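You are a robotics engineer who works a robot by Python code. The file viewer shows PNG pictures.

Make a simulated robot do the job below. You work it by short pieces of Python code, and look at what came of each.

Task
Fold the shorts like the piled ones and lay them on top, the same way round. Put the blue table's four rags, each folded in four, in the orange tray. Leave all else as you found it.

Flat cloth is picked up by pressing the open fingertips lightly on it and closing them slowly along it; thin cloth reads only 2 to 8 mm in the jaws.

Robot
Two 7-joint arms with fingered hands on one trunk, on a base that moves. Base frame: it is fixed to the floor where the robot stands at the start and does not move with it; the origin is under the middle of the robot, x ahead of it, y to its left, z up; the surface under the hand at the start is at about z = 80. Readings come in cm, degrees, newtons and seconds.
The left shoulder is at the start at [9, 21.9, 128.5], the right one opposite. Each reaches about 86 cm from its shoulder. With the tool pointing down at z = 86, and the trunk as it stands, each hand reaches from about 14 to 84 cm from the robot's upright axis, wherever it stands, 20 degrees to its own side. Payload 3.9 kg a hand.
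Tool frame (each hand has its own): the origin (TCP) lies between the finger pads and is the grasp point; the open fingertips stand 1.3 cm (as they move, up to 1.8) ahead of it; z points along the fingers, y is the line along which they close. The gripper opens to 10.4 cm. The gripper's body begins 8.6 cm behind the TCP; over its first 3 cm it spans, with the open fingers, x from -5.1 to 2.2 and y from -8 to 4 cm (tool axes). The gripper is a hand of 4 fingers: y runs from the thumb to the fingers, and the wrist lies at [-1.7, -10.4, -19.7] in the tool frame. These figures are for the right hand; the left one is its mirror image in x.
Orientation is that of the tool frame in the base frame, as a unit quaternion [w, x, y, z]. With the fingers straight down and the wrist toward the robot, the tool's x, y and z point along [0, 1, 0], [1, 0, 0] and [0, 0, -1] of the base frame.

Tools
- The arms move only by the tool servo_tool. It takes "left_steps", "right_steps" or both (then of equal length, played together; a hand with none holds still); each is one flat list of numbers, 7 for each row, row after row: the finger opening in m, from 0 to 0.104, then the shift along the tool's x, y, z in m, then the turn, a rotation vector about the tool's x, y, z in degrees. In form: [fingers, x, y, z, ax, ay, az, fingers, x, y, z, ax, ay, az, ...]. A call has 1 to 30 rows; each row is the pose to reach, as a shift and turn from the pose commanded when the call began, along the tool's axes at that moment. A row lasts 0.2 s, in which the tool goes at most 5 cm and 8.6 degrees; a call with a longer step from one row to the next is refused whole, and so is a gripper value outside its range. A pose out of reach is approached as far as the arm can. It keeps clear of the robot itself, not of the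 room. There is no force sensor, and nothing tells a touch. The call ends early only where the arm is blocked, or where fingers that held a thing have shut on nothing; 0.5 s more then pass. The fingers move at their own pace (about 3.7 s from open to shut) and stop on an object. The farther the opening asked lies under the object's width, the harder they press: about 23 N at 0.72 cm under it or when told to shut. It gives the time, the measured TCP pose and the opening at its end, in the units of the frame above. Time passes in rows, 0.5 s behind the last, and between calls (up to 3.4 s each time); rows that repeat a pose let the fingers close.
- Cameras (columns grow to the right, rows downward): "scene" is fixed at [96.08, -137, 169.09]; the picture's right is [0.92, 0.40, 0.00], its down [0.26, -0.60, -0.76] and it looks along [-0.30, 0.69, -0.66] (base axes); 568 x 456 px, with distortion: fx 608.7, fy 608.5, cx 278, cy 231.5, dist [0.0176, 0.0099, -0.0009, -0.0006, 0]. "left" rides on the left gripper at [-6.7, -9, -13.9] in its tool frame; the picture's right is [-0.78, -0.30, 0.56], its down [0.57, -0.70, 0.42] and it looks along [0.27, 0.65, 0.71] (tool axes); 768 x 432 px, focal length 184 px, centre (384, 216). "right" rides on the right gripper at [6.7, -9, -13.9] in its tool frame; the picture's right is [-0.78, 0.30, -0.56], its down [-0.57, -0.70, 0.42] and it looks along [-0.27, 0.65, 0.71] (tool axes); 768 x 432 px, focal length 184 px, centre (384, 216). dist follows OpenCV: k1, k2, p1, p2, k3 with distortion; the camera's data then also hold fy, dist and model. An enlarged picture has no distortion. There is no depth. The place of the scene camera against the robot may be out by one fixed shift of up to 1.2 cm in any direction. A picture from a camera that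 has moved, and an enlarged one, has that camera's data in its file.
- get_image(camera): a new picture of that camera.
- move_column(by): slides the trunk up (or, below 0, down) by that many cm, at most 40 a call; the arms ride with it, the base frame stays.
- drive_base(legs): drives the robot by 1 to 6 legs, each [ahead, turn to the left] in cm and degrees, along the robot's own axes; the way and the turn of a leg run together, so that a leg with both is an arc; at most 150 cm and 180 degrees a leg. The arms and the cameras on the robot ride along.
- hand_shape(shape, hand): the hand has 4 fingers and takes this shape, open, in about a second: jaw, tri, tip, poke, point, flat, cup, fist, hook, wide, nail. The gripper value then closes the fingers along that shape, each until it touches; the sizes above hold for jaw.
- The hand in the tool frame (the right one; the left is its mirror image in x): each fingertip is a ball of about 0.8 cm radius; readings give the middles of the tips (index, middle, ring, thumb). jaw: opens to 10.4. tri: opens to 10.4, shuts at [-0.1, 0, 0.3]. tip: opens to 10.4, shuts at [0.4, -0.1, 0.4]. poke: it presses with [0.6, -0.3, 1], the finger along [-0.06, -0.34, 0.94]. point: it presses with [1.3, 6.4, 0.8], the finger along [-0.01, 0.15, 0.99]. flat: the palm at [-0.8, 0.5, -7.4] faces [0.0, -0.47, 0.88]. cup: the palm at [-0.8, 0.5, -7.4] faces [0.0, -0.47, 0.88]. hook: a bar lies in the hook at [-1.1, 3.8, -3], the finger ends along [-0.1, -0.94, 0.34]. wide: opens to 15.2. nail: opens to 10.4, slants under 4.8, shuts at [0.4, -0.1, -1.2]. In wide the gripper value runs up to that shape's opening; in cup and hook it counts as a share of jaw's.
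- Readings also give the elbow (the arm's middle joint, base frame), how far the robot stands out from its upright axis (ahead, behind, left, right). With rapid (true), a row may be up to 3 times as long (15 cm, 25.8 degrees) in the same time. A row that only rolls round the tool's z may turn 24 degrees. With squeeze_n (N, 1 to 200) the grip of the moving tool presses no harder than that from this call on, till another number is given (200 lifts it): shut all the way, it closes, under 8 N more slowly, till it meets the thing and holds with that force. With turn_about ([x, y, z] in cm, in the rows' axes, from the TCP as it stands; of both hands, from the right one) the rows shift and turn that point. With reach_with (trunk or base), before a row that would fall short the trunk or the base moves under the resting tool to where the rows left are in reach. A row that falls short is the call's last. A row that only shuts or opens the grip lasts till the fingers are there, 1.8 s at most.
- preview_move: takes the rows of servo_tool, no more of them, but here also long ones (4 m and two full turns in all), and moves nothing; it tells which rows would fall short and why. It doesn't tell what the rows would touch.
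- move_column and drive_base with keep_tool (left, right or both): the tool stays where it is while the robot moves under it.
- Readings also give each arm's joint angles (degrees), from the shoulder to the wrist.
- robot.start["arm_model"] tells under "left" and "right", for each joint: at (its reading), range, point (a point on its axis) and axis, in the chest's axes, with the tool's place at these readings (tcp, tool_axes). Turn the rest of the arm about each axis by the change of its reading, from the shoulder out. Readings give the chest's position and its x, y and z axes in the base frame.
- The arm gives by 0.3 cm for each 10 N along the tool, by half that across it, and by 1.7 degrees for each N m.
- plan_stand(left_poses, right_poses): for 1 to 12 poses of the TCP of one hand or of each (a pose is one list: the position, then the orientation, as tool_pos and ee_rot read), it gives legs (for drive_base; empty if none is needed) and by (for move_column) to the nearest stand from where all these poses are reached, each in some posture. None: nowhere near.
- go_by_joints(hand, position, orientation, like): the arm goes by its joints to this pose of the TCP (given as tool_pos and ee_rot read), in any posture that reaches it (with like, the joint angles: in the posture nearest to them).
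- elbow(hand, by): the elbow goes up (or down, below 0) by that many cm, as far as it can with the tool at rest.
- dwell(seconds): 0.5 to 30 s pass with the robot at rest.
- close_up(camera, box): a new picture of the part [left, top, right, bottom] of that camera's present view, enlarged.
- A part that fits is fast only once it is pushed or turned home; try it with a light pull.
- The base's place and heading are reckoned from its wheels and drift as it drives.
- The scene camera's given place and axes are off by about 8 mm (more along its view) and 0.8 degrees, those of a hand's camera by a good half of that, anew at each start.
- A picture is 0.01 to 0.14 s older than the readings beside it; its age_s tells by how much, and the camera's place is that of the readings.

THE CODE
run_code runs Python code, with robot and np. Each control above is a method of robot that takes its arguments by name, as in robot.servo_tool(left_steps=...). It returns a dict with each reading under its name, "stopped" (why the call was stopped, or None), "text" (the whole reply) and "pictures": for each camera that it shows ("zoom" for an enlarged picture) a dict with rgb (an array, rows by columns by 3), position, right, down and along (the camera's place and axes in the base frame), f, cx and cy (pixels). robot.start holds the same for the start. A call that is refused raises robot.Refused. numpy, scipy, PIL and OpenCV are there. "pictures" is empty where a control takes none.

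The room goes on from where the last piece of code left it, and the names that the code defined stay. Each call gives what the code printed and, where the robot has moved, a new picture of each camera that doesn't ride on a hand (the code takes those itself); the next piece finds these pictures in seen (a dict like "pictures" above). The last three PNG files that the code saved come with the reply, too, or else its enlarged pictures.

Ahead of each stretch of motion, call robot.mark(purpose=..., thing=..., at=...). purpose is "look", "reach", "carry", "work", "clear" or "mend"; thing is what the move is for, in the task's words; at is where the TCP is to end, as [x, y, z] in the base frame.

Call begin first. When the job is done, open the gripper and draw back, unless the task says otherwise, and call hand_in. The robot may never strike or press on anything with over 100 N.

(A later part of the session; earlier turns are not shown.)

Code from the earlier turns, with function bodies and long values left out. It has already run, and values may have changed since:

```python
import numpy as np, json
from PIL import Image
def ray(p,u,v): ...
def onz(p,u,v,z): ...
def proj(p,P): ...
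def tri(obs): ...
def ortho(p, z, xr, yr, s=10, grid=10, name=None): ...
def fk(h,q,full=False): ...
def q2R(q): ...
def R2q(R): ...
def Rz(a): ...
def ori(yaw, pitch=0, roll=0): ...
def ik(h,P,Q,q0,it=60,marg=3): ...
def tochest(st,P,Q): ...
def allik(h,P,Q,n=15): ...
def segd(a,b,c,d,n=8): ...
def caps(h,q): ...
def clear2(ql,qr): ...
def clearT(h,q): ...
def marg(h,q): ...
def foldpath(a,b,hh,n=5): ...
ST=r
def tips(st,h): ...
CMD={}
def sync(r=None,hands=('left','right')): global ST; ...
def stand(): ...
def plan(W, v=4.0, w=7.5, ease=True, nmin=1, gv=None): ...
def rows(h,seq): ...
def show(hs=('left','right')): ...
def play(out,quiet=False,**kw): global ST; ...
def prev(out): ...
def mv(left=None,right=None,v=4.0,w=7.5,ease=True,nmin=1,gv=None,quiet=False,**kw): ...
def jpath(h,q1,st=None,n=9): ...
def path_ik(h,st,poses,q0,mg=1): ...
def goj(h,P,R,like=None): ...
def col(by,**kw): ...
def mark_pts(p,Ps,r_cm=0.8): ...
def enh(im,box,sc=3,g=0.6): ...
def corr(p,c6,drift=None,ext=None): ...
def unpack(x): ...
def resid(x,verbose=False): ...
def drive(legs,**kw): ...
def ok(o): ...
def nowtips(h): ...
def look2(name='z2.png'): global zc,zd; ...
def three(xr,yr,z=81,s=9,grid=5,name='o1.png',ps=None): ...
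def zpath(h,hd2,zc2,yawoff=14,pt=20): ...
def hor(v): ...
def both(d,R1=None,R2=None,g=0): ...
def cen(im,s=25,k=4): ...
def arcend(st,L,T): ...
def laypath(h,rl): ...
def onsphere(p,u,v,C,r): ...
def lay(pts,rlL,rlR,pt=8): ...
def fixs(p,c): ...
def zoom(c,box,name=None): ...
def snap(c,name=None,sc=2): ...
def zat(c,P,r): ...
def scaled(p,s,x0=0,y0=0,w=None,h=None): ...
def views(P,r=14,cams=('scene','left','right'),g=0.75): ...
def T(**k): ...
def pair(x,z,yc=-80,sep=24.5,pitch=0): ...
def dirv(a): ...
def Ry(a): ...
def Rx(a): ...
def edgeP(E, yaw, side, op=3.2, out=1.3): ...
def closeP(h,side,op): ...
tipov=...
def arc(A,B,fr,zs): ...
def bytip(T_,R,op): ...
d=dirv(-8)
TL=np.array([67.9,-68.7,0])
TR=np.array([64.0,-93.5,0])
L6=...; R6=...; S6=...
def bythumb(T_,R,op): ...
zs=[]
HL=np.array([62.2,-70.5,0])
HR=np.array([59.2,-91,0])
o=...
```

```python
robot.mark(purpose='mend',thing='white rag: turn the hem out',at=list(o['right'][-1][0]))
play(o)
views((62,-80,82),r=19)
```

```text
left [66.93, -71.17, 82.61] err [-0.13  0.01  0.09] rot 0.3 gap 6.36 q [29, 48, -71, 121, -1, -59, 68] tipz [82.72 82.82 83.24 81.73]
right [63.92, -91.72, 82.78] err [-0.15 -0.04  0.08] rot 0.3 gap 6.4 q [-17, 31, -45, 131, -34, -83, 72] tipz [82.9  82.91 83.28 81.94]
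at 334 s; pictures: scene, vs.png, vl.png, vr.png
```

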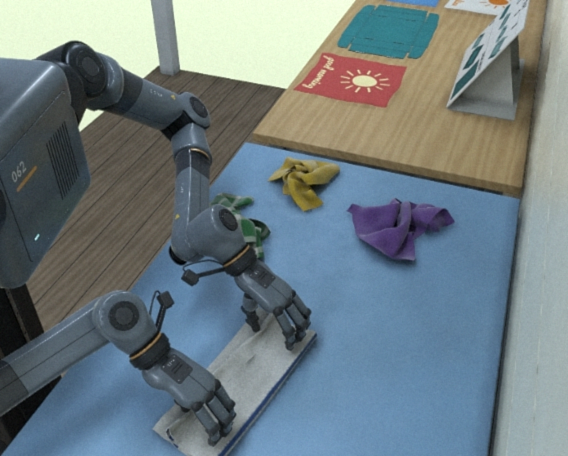

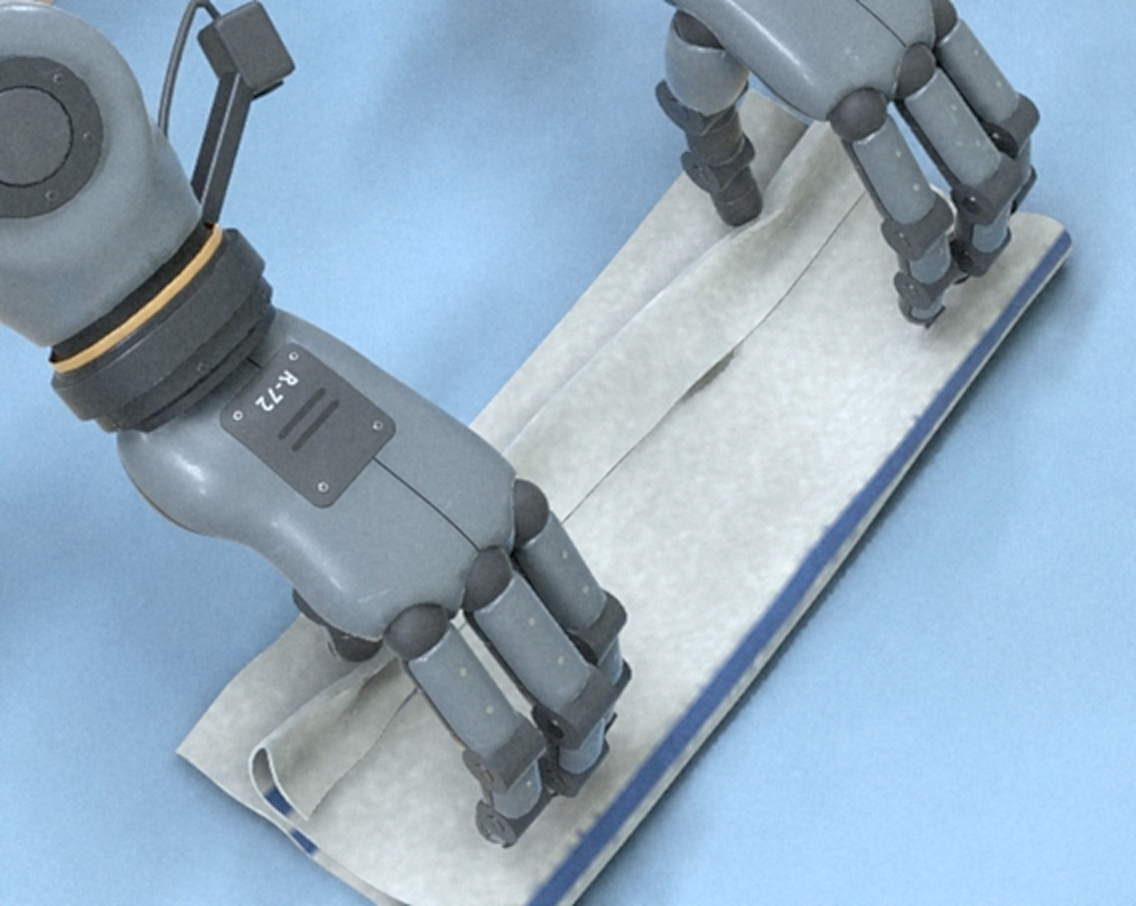

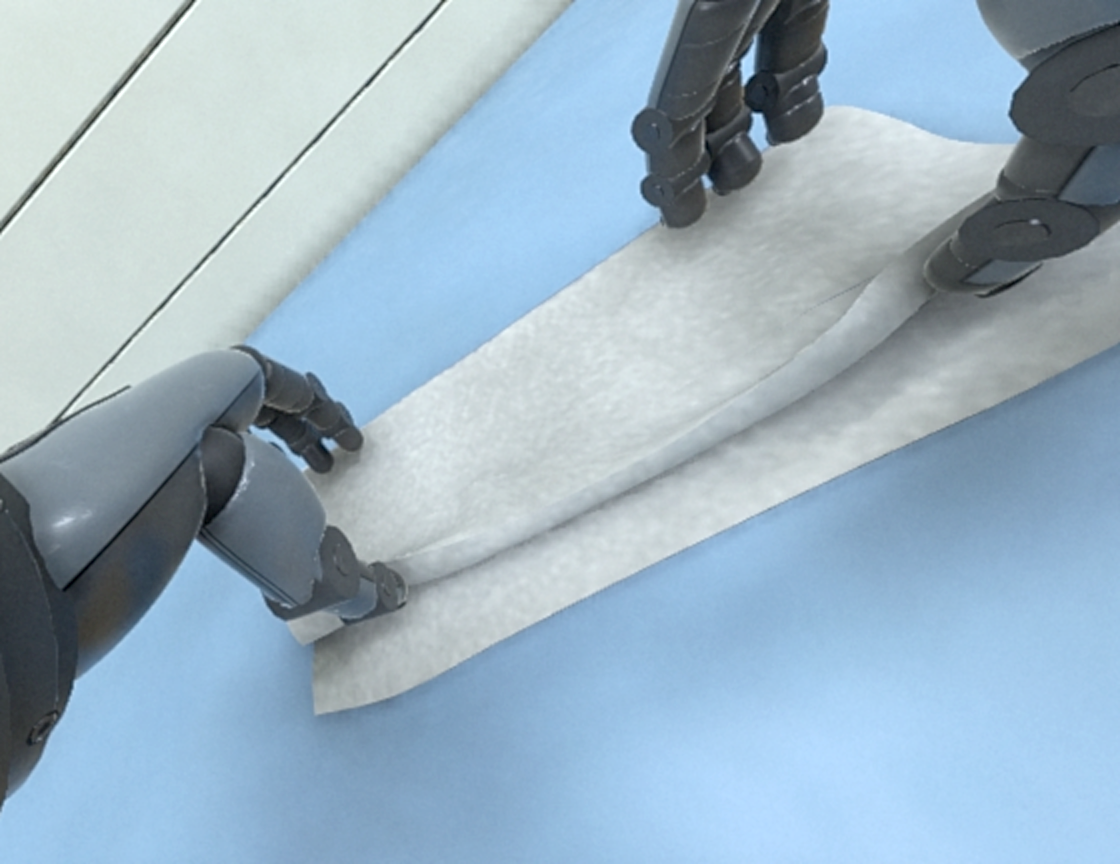

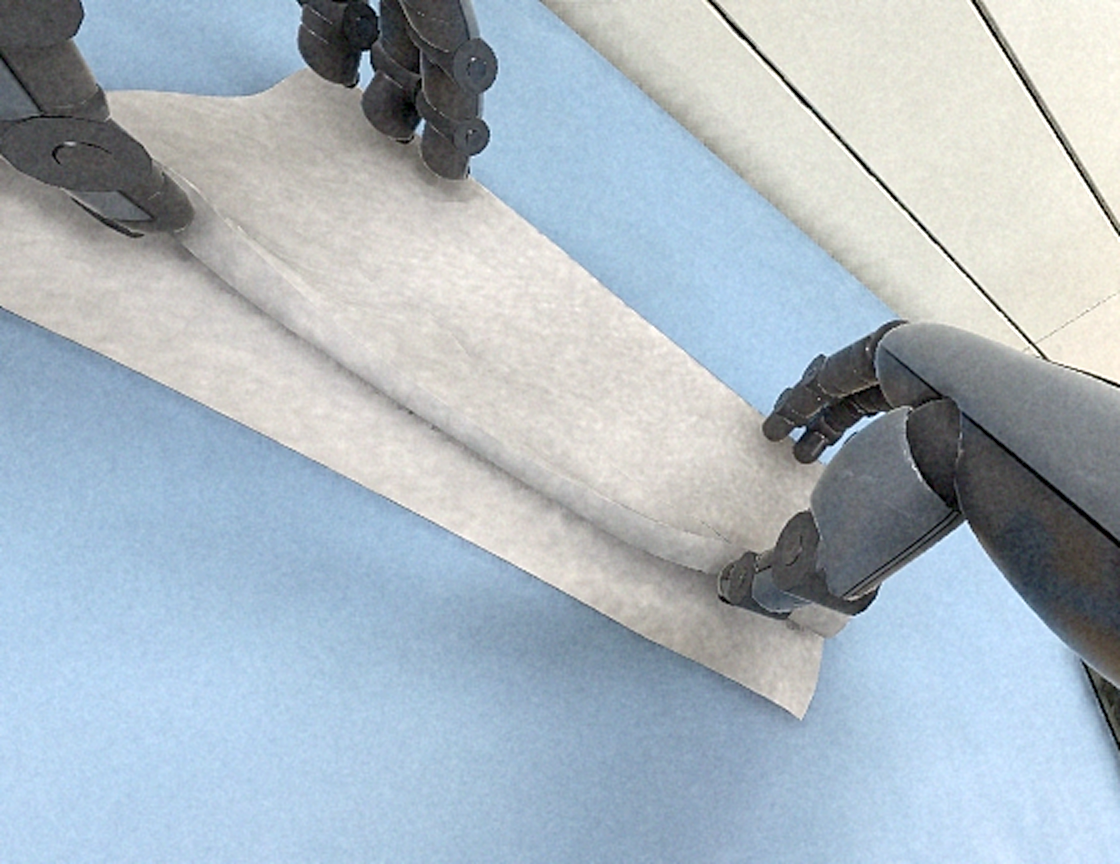

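```python
PL=edgeP((73.7,-69.2),-9,1,op=3.6); PR=edgeP((69.4,-94.4),-9,1,op=3.6)
Lc=CMD['left'][0];Rc=CMD['right'][0]
o=plan({'left':[(Lc+[-0.3,0,3],ori(-8,5),5.8),(PL+[-1,0,86.3],ori(-9,0),4),(PL+[0,0,84.5],None,3.6)],'right':[(Rc+[-0.2,0,3],ori(-8,5),5.8),(PR+[-1,0,86.3],ori(-9,0),4),(PR+[0,0,84.5],None,3.6)]},v=2,gv=0.6)
if ok(o):
    robot.mark(purpose='reach',thing='white rag: ends of the fold',at=list(PR+[0,0,81.2]))
    play(o)
    S6=snap('scene','s.png');L6=snap('left');R6=snap('right')
    Image.fromarray(np.hstack([tipov('left',S6,PL,81.2),tipov('left',L6,PL,81.2),tipov('right',R6,PR,81.2)])).save('o1.png')
```

```text
left [72.31, -69.04, 84.6] err [-0.11 -0.04  0.1 ] rot 0.1 gap 3.48 q [41, 46, -67, 114, 24, -62, 57] tipz [84.16 84.24 84.62 84.23]
right [68.01, -94.2, 84.49] err [-0.11 -0.   -0.01] rot 0.2 gap 3.44 q [-12, 28, -33, 132, -17, -89, 61] tipz [84.09 84.23 84.55 84.21]
at 337 s; pictures: scene, s.png, o1.png
```

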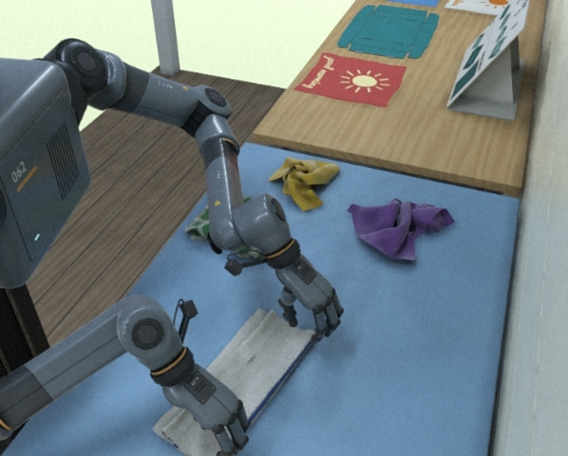

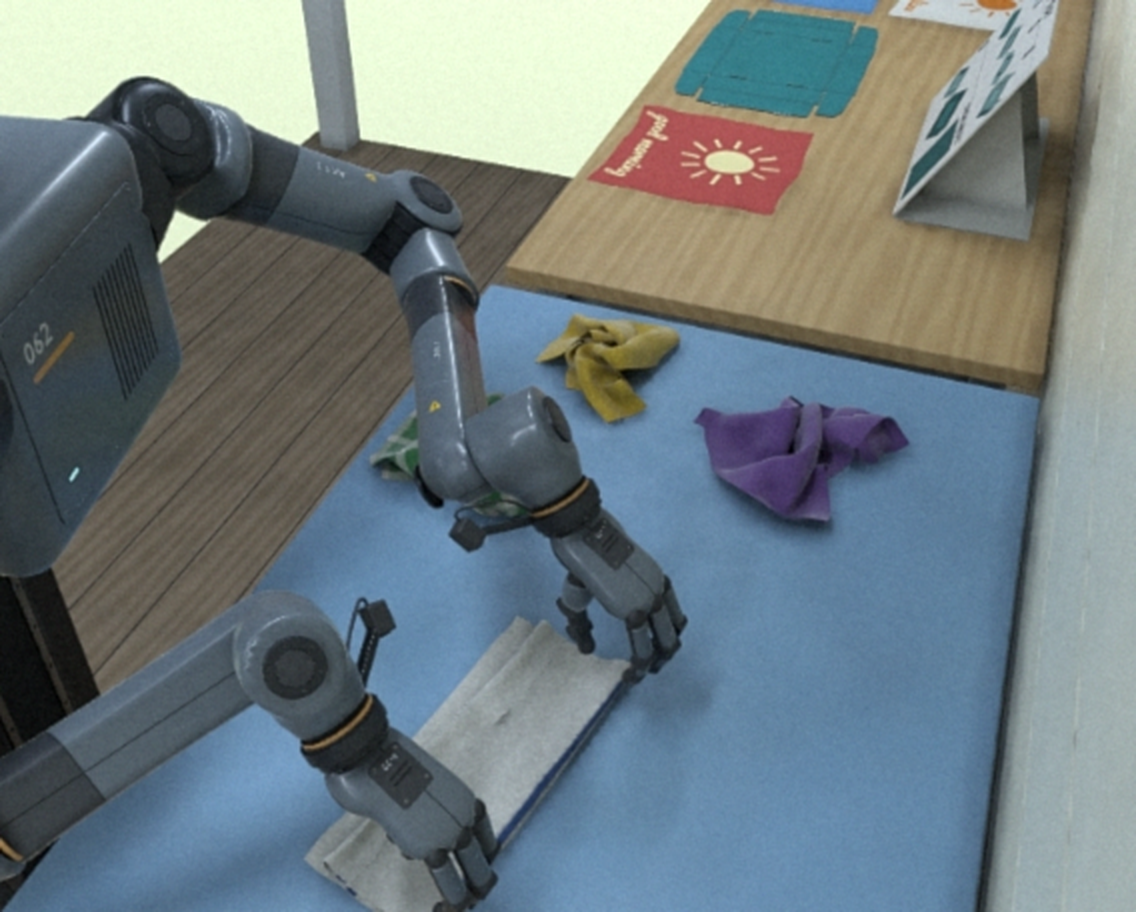

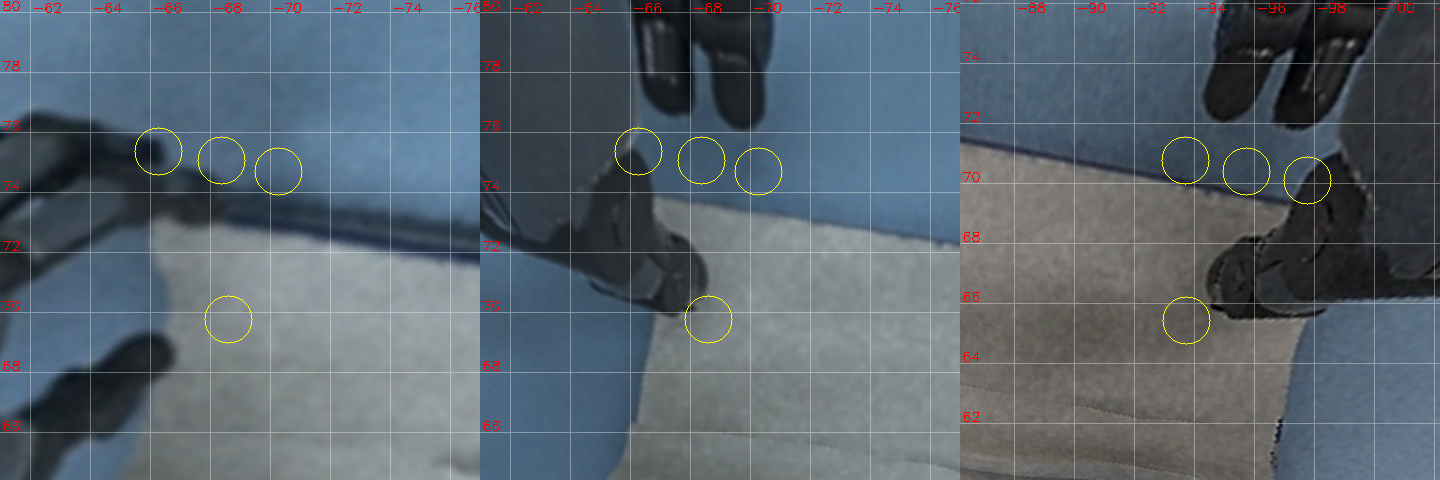

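```python
PR=PR+0.4*dirv(-9)
mv(left=[(PL+[0,0,81.2],ori(-9,-3),None)],right=[(PR+[0,0,81.4],ori(-9,-3),None)],v=1.1)
mv(left=closeP('left',1,3.6),right=closeP('right',1,3.6),v=0.25,gv=0.4,ease=False)
Lc=CMD['left'][0].copy();Rc=CMD['right'][0].copy()
if ST['left_gripper_gap' if 'left_gripper_gap' in ST else [k for k in ST if k.startswith('left') and ('gap' in k or 'open' in k)][0]]>0.2:
    robot.mark(purpose='mend',thing='white rag: let the hem drop open',at=list(Rc+[2,0,15]))
    mv(left=[(Lc+[0,0,7],ori(-7,0),None),(Lc+[0,0,15.5],ori(-4,0),None)],right=[(Rc+[0.5,0,7],ori(-7,0),None),(Rc+[2.2,-0.3,15.3],ori(-4,0),None)],v=2.5)
views((68,-82,88),r=19)
```

```text
left [72.29, -69.03, 81.36] err [-0.13 -0.03  0.16] rot 0.2 gap 3.52 q [40, 43, -69, 109, 25, -61, 56] tipz [80.79 80.86 81.24 81.13]
right [68.44, -94.26, 81.62] err [-0.07 -0.    0.22] rot 0.4 gap 3.52 q [-12, 28, -32, 128, -13, -86, 62] tipz [81.08 81.22 81.53 81.48]
left [70.71, -68.8, 81.28] err [-0.13 -0.05  0.08] rot 0.2 gap 0.72 q [39, 45, -70, 112, 24, -61, 57] tipz [80.83 80.73 81.2  81.28]
right [66.89, -94.03, 81.5] err [-0.04 -0.02  0.1 ] rot 0.1 gap 0.64 q [-14, 28, -34, 130, -15, -86, 63] tipz [81.02 81.18 81.52 81.47]
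left [70.7, -68.74, 96.81] err [-0.14  0.01  0.11] rot 0.4 gap 0.56 q [48, 51, -58, 128, 36, -78, 61] tipz [96.42 96.34 96.77 96.73]
right [68.98, -94.27, 96.75] err [-0.15  0.04  0.05] rot 0.2 gap 0.6 q [1, 25, -25, 144, -5, -109, 49] tipz [96.32 96.48 96.8  96.71]
at 345 s; pictures: scene, vs.png, vl.png, vr.png
```

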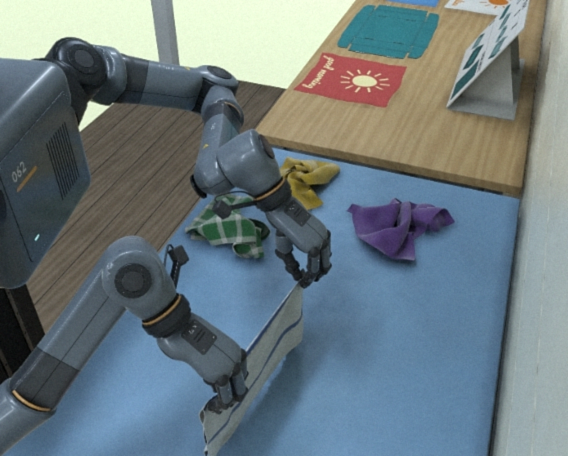

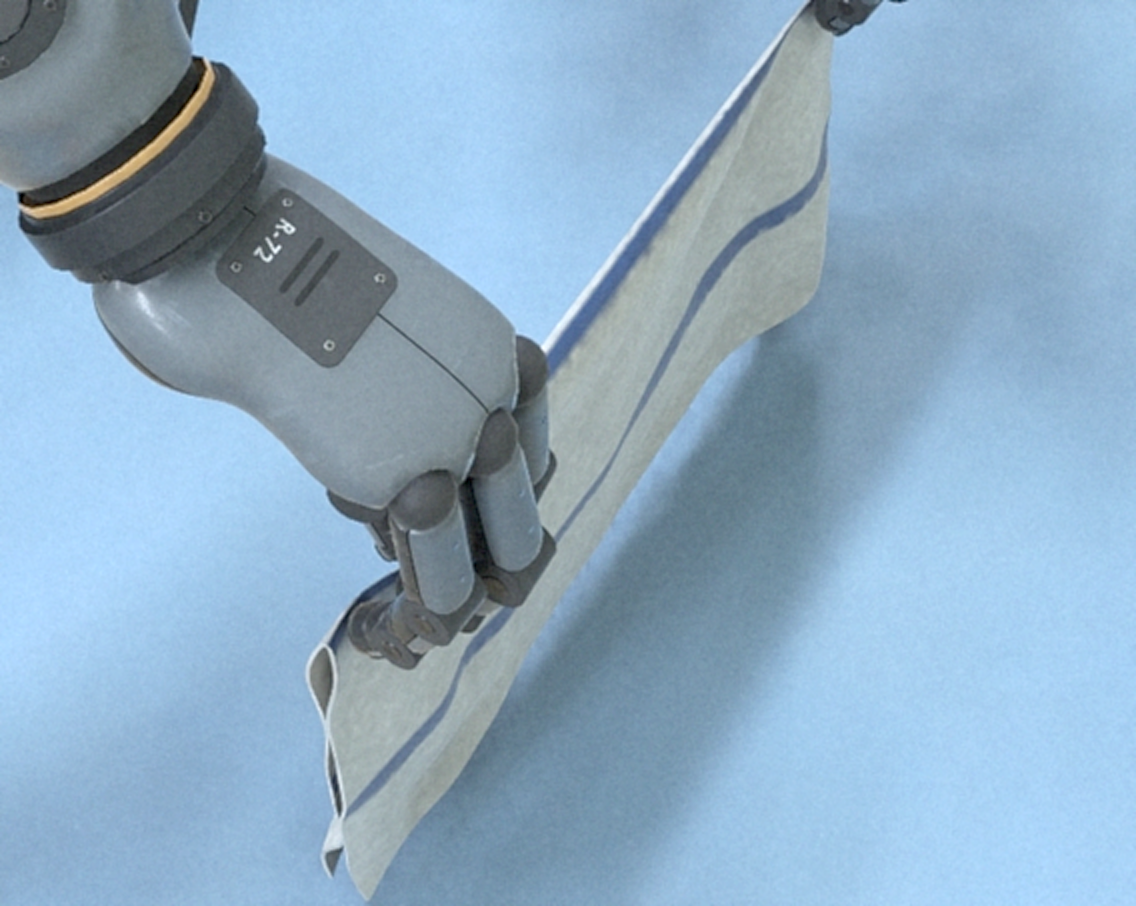

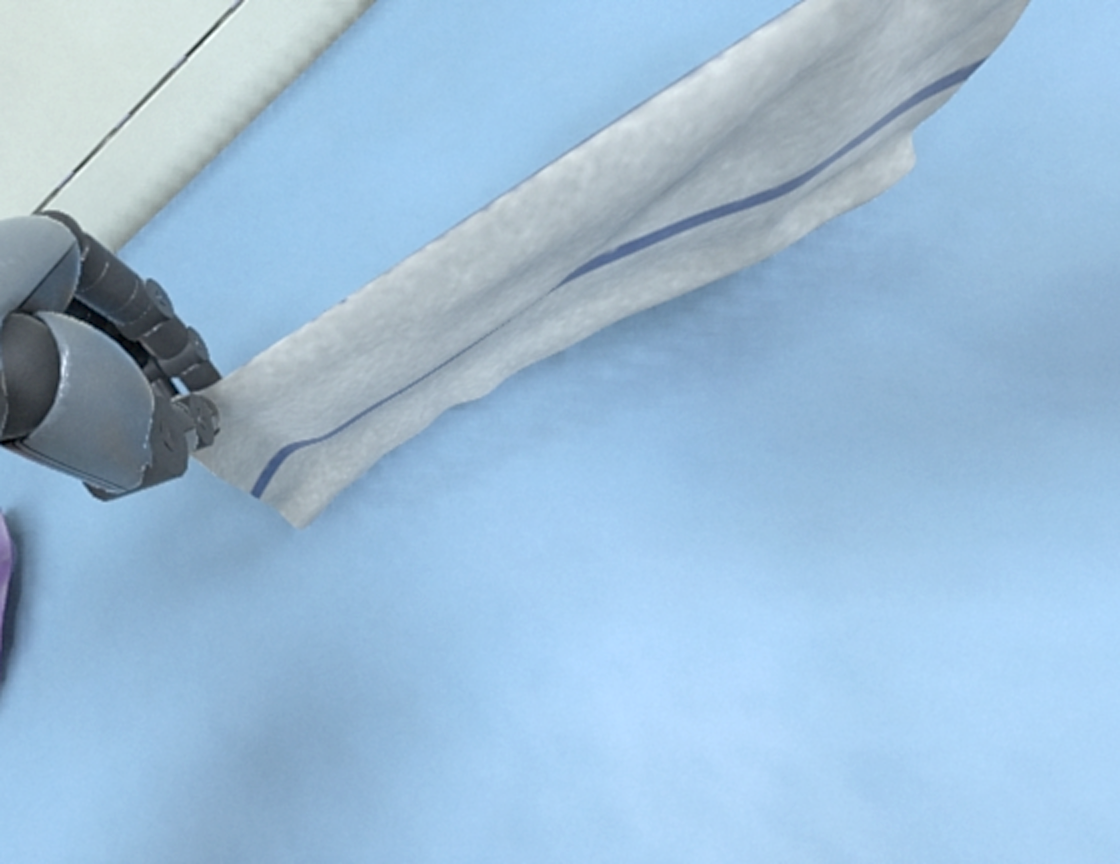

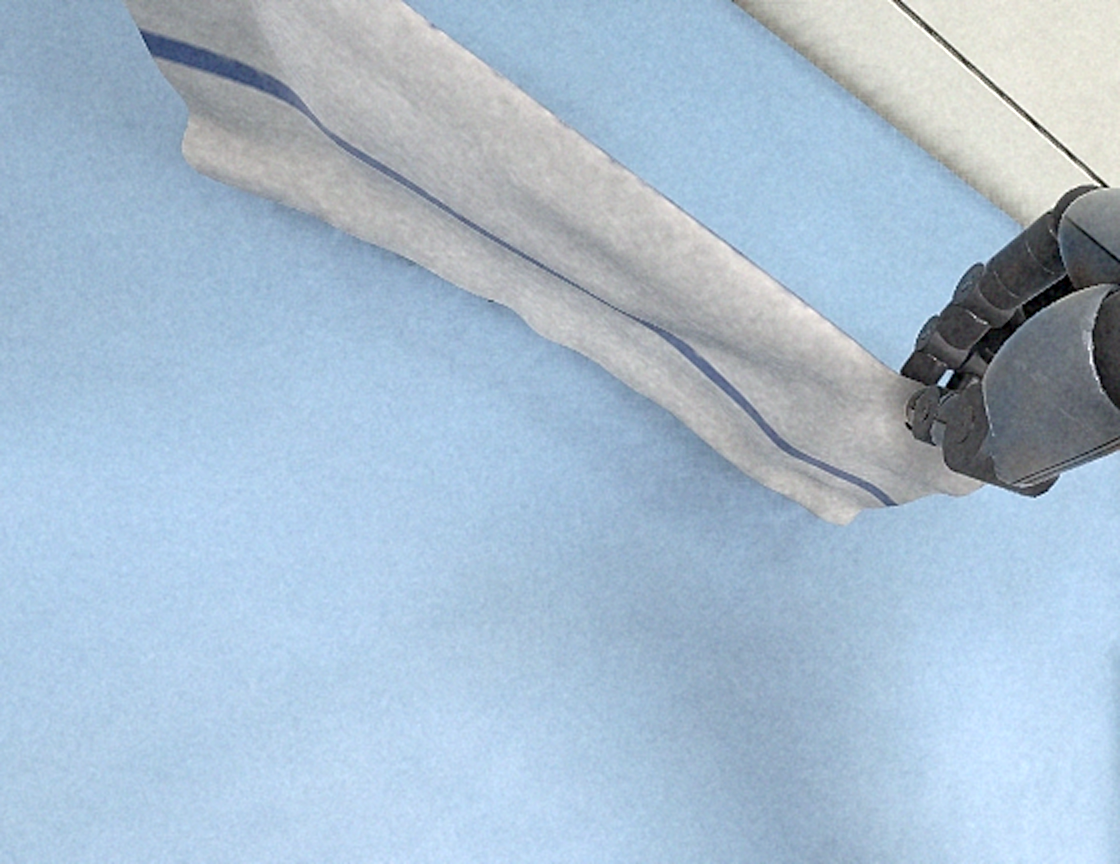

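```python
robot.mark(purpose='work',thing='white rag: lay the half fold down',at=[88,-94.3,83])
W=[(72.5,94.4,0),(78.5,91.6,-3),(84.5,86.6,-8),(88,83.1,-14)]
o=plan({'left':[((x,-68.7,z),ori(0,p),None) for x,z,p in W],'right':[((x-0.3,-94.4,z+0.1),ori(0,p),None) for x,z,p in W]},v=2.2)
if ok(o):
    play(o)
    S6=snap('scene','s.png');L6=snap('left','l.png');R6=snap('right')
    three((68,98),(-102,-60),z=80.6,s=11)
```

```text
left [87.87, -68.74, 83.16] err [-0.13 -0.04  0.06] rot 0.3 gap 0.56 q [64, 17, -66, 59, 51, -63, 40] tipz [82.51 82.43 82.99 83.15]
right [87.58, -94.44, 83.22] err [-0.12 -0.04  0.02] rot 0.1 gap 0.6 q [23, 24, -16, 91, 16, -87, 37] tipz [82.54 82.72 83.12 83.25]
at 348 s; pictures: scene, s.png, l.png, o1.png
```

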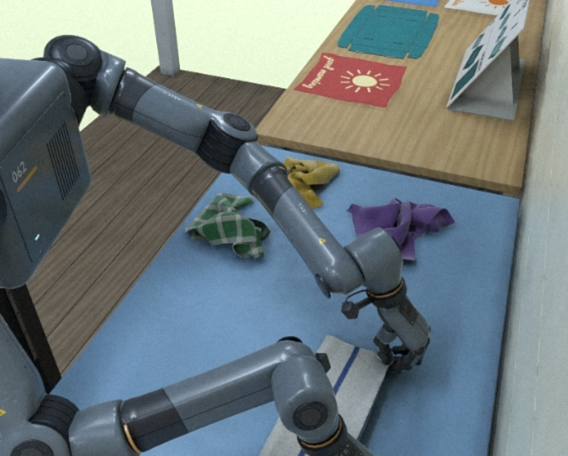

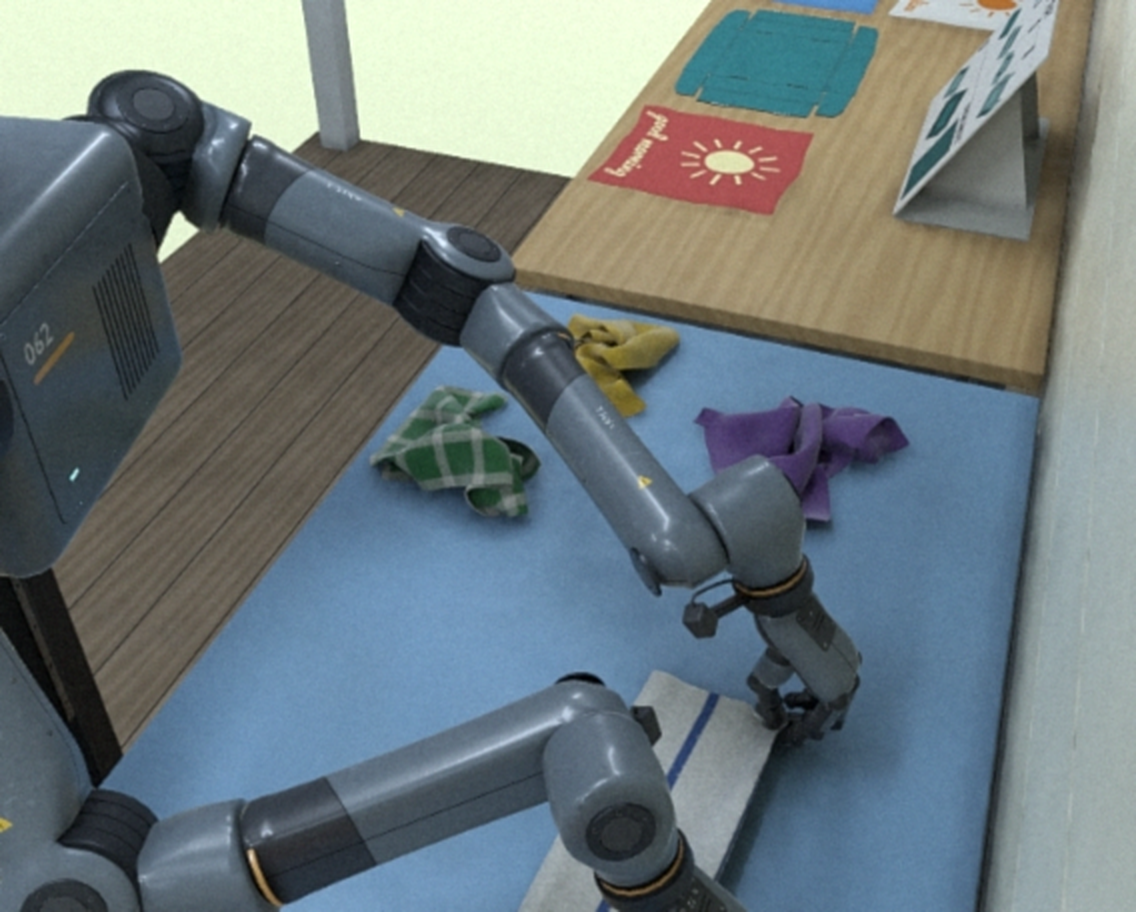

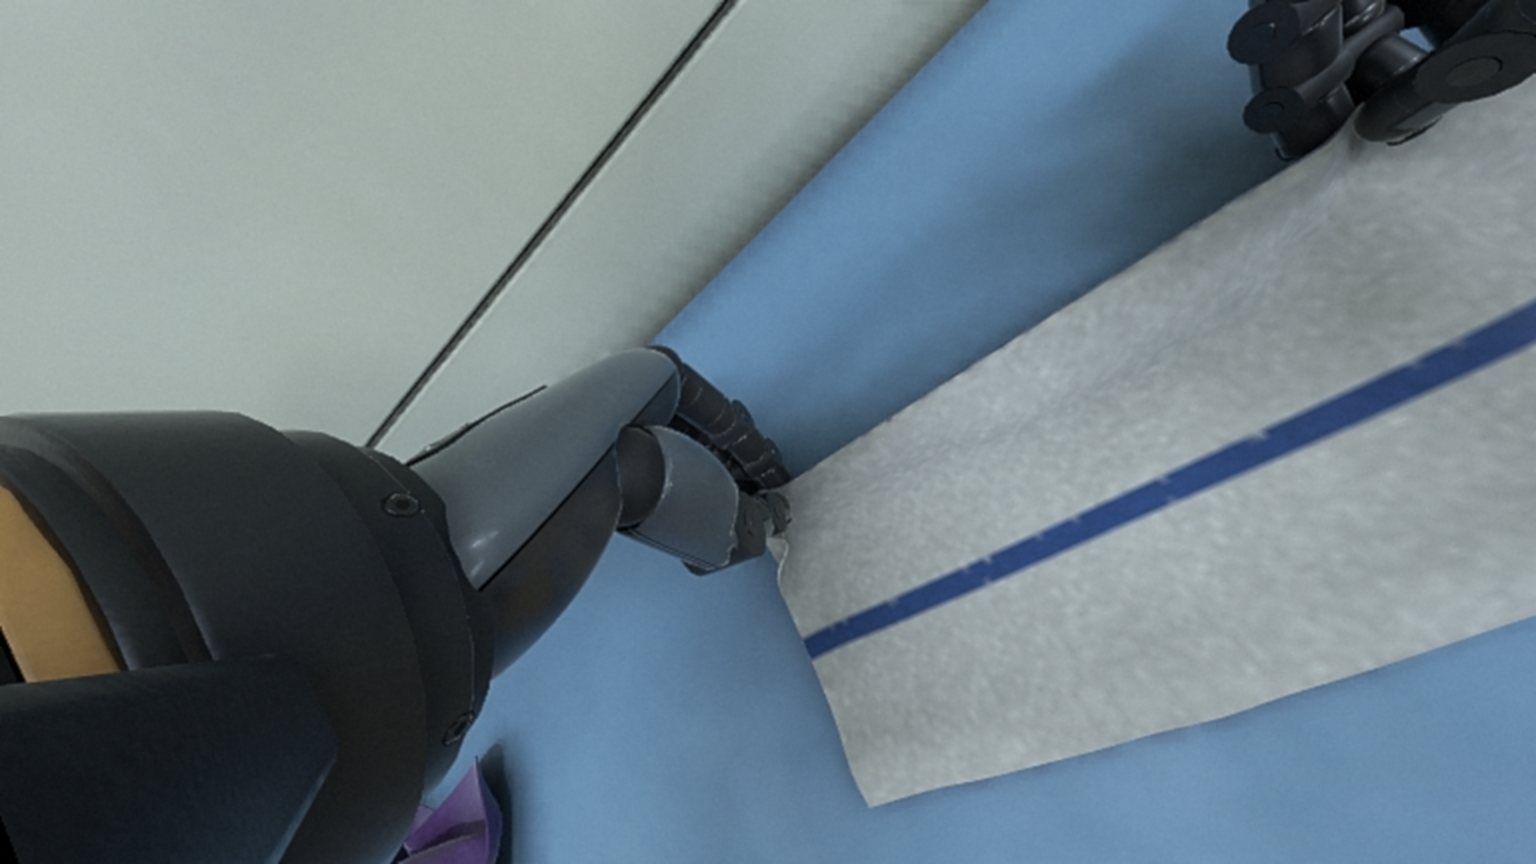

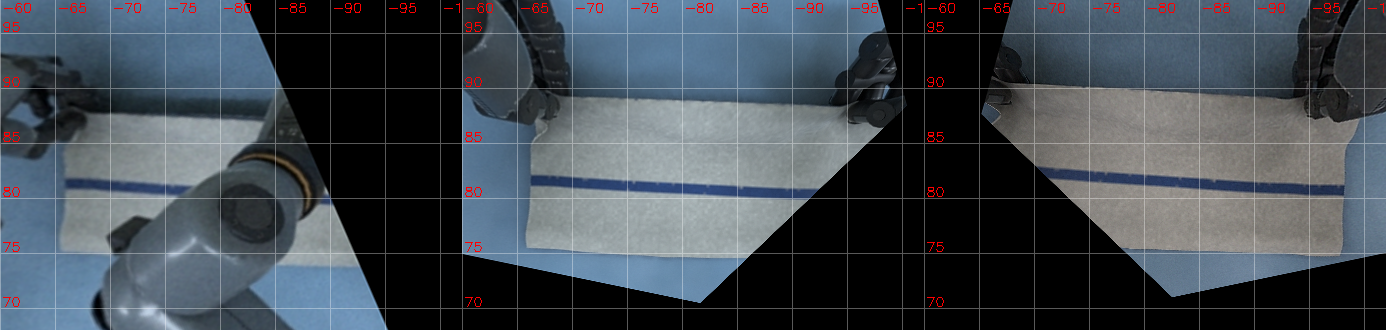

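```python
robot.mark(purpose='reach',thing='white rag: middle of the strip',at=[82,-90,89])
o=plan({'left':[((88.3,-68.7,82.9),None,2.4),((90.3,-68.3,83.6),ori(0,-8),3.2),((88,-64,89),ori(-10,0),3.4),((82,-56,93),ori(-25,0),3.4)],
        'right':[((88,-94.4,83),None,2.4),((90,-94.6,83.7),ori(2,-8),3.2),((88,-95,88),ori(25,0),4.5),((82.5,-91,89),ori(75,0),6)]},v=[1.2,1.5,3,3],gv=0.6)
if ok(o):
    play(o)
    S6=snap('scene','s.png');L6=snap('left');R6=snap('right')
    three((68,98),(-102,-60),z=80.6,s=11)
    views((80,-97,81),r=9,cams=('right',))
```

```text
left [81.88, -56.07, 93.05] err [-0.12 -0.07  0.05] rot 0.2 gap 3.24 q [54, 54, -56, 96, 67, -53, 10] tipz [92.64 92.73 92.92 92.76]
right [82.43, -91.03, 89.03] err [-0.07 -0.03  0.03] rot 0.5 gap 6.04 q [19, 40, -14, 106, 65, -78, -30] tipz [88.61 88.57 88.94 88.74]
at 352 s; pictures: scene, s.png, o1.png, vr.png
```

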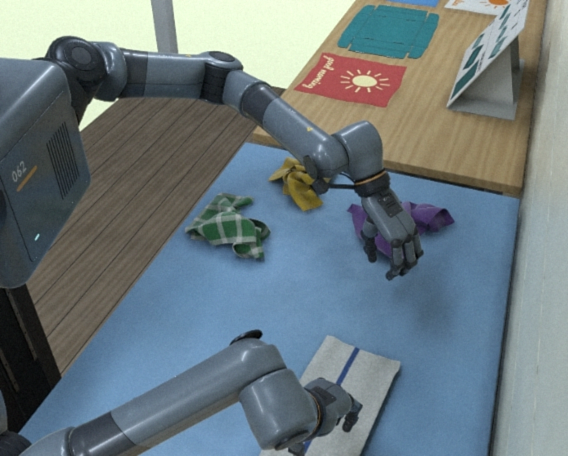

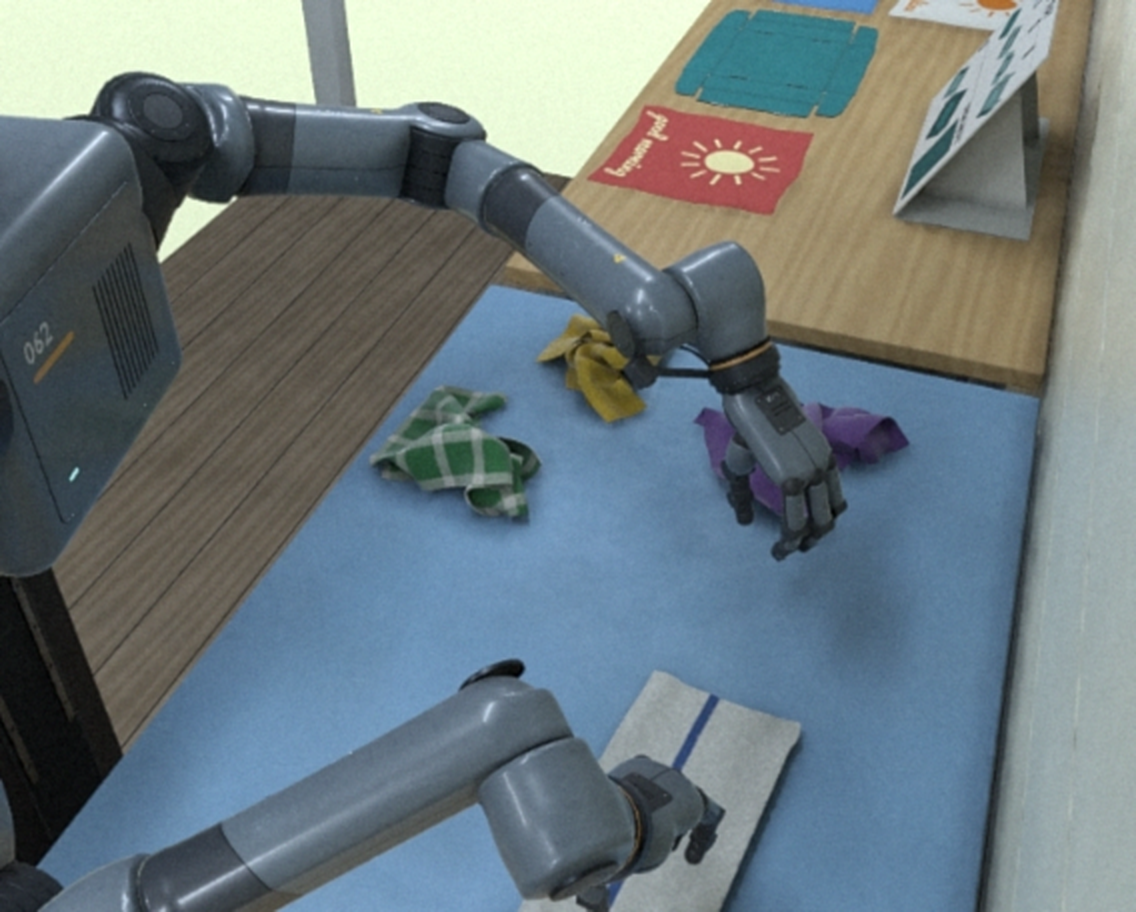

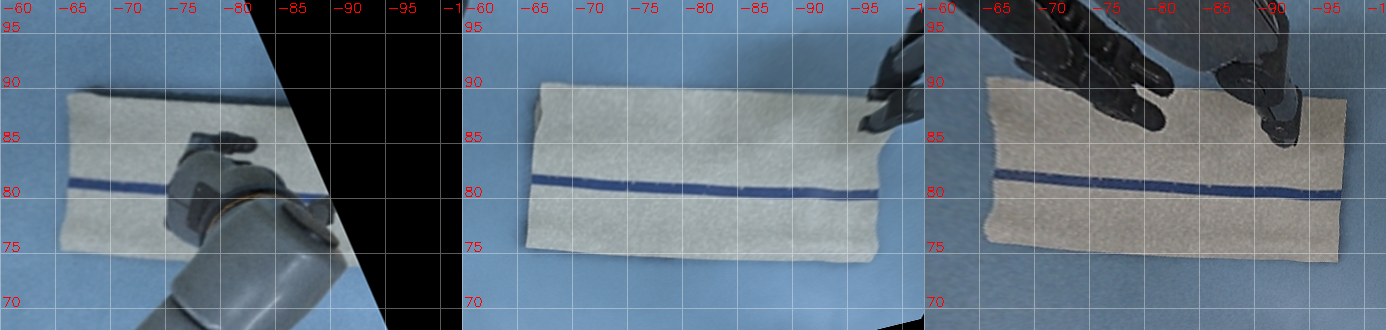

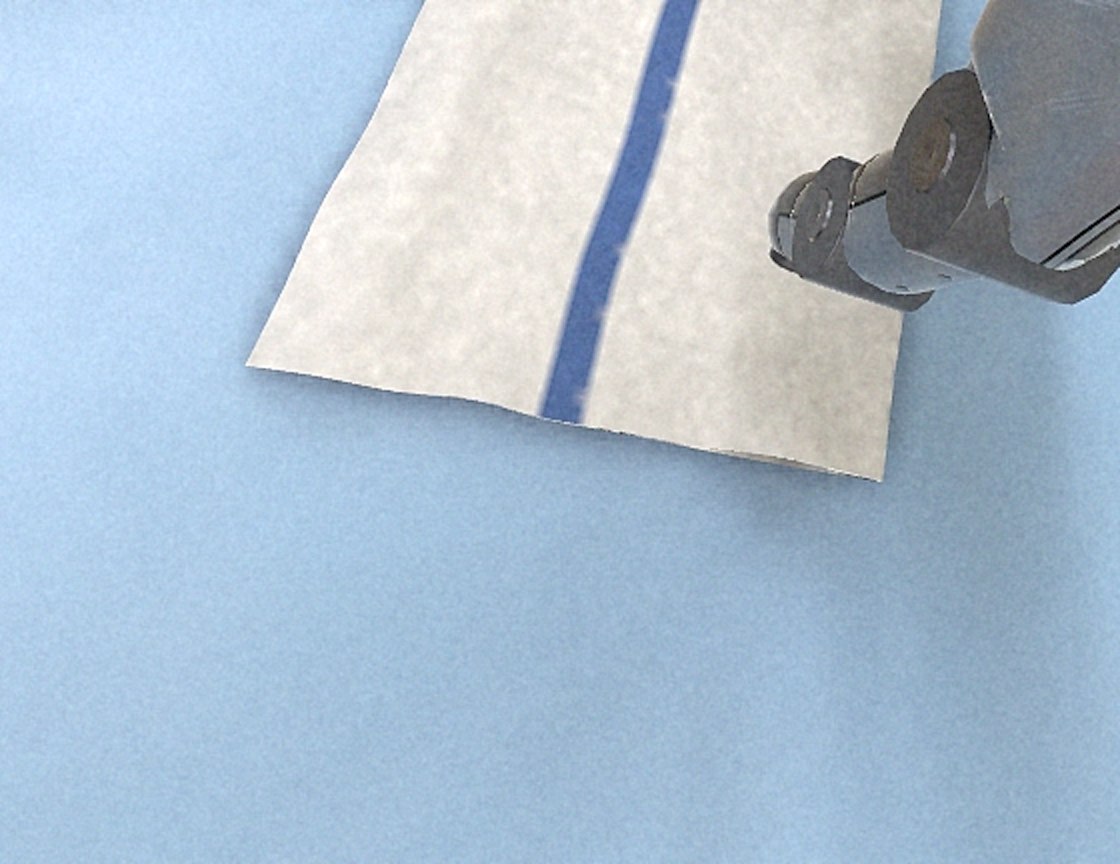

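```python
views((77,-68,81),r=6,cams=('scene','left'))
views((77,-97,81),r=5,cams=('right',))
```

```text
at 352 s; pictures: vs.png, vl.png, vr.png
```

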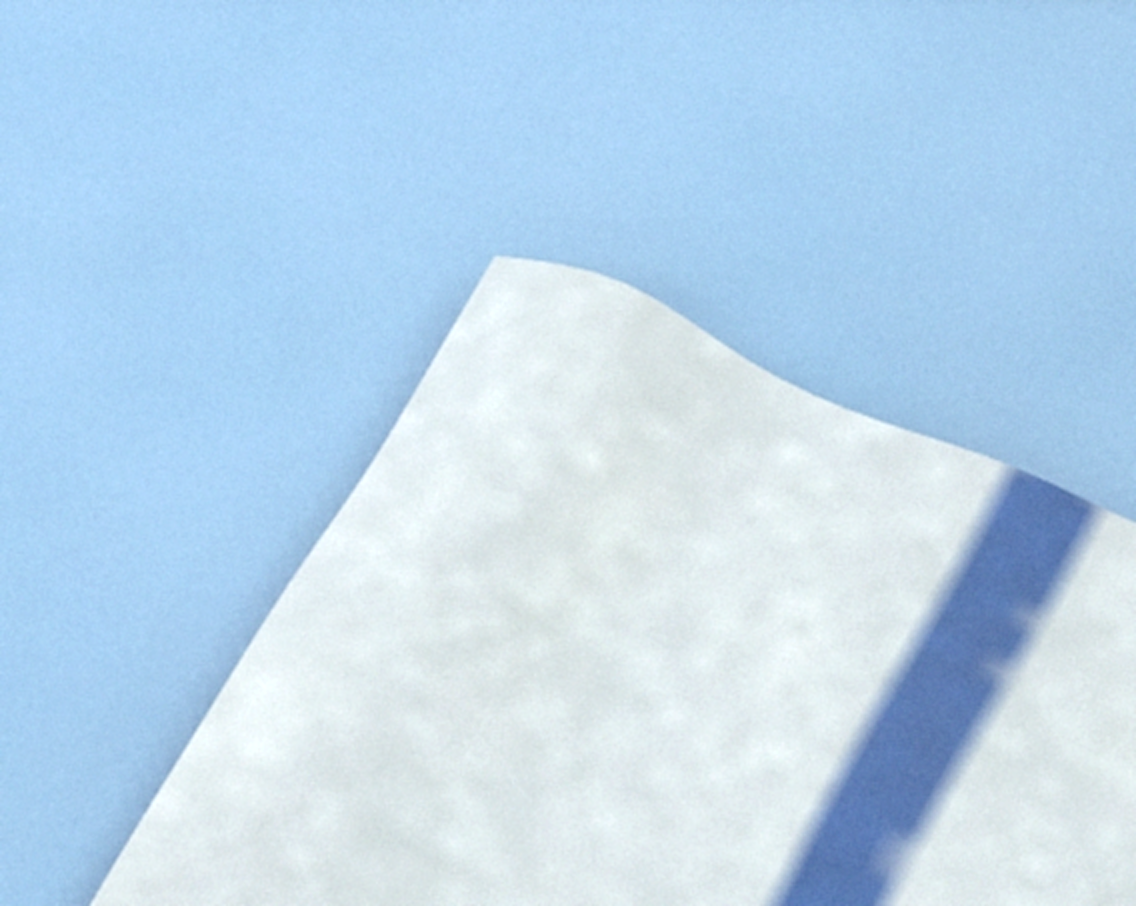

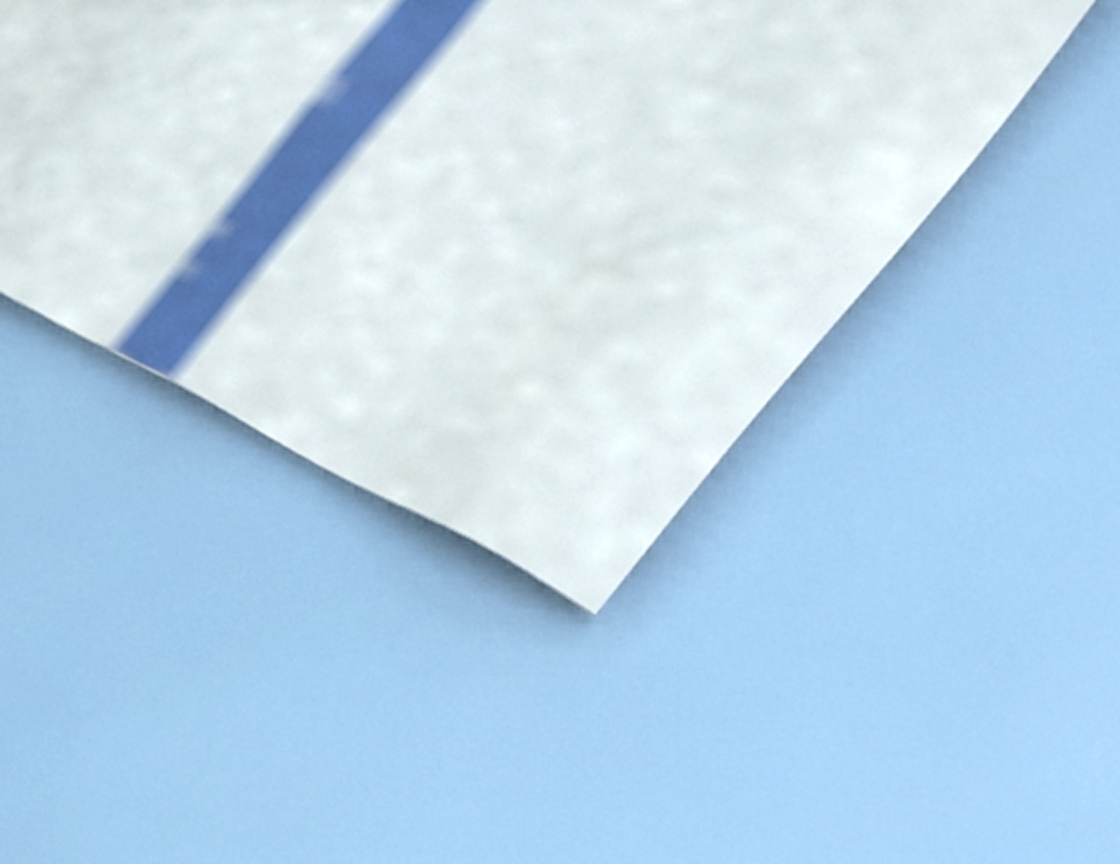

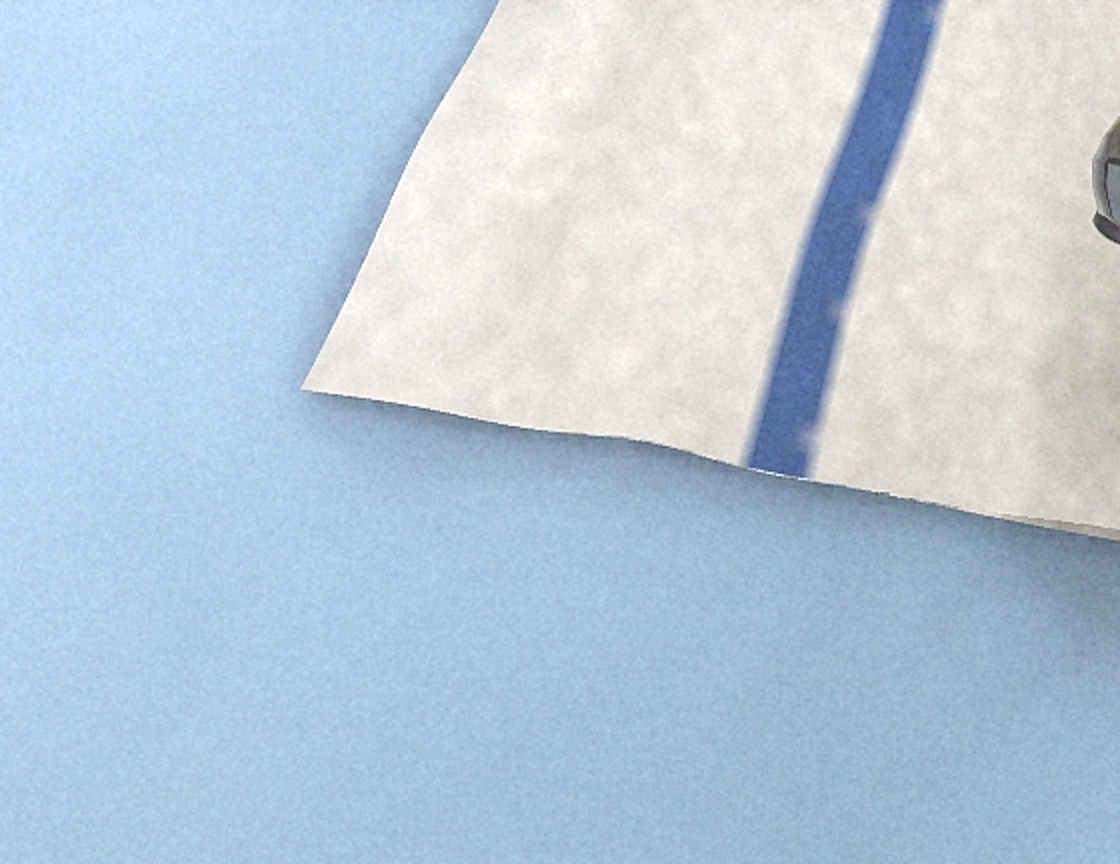

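```python
PC=np.array([82.0,-81.9,0])
o=plan({'right':[(PC+[0,-1.5,85.5],ori(86,0),6.5),(PC+[0,0,83],ori(87.5,0),6.5),(PC+[0,0,81.2],None,6.5)]},v=[3,2,0.8])
if ok(o):
    robot.mark(purpose='reach',thing='white rag: middle of the strip',at=list(PC+[0,0,81.2]))
    play(o)
    mv(right=[(None,None,0),(None,None,0)],gv=0.4,ease=False)
    robot.mark(purpose='work',thing='white rag: fold in four',at=list(PC+[0,0,85.5]))
    mv(right=[(PC+[0,0,85.5],None,None)],v=1.3)
    S6=snap('scene');L6=snap('left');R6=snap('right')
    three((68,98),(-102,-60),z=80.6,s=11)
    views((81,-82,83),r=13,cams=('left','right'))
```

```text
right [81.91, -81.84, 81.54] err [-0.09  0.06  0.34] rot 0.5 gap 6.56 q [28, 30, -26, 90, 64, -72, -42] tipz [81.17 81.21 81.51 81.24]
right [81.93, -81.79, 81.56] err [-0.07  0.11  0.36] rot 0.4 gap 1.04 q [28, 30, -26, 90, 64, -72, -42] tipz [81.26 81.26 81.39 81.55]
right [81.97, -81.91, 85.56] err [-0.03 -0.01  0.06] rot 0.3 gap 1.0 q [29, 32, -25, 94, 65, -76, -38] tipz [85.26 85.24 85.48 85.55]
at 362 s; pictures: scene, o1.png, vl.png, vr.png
```

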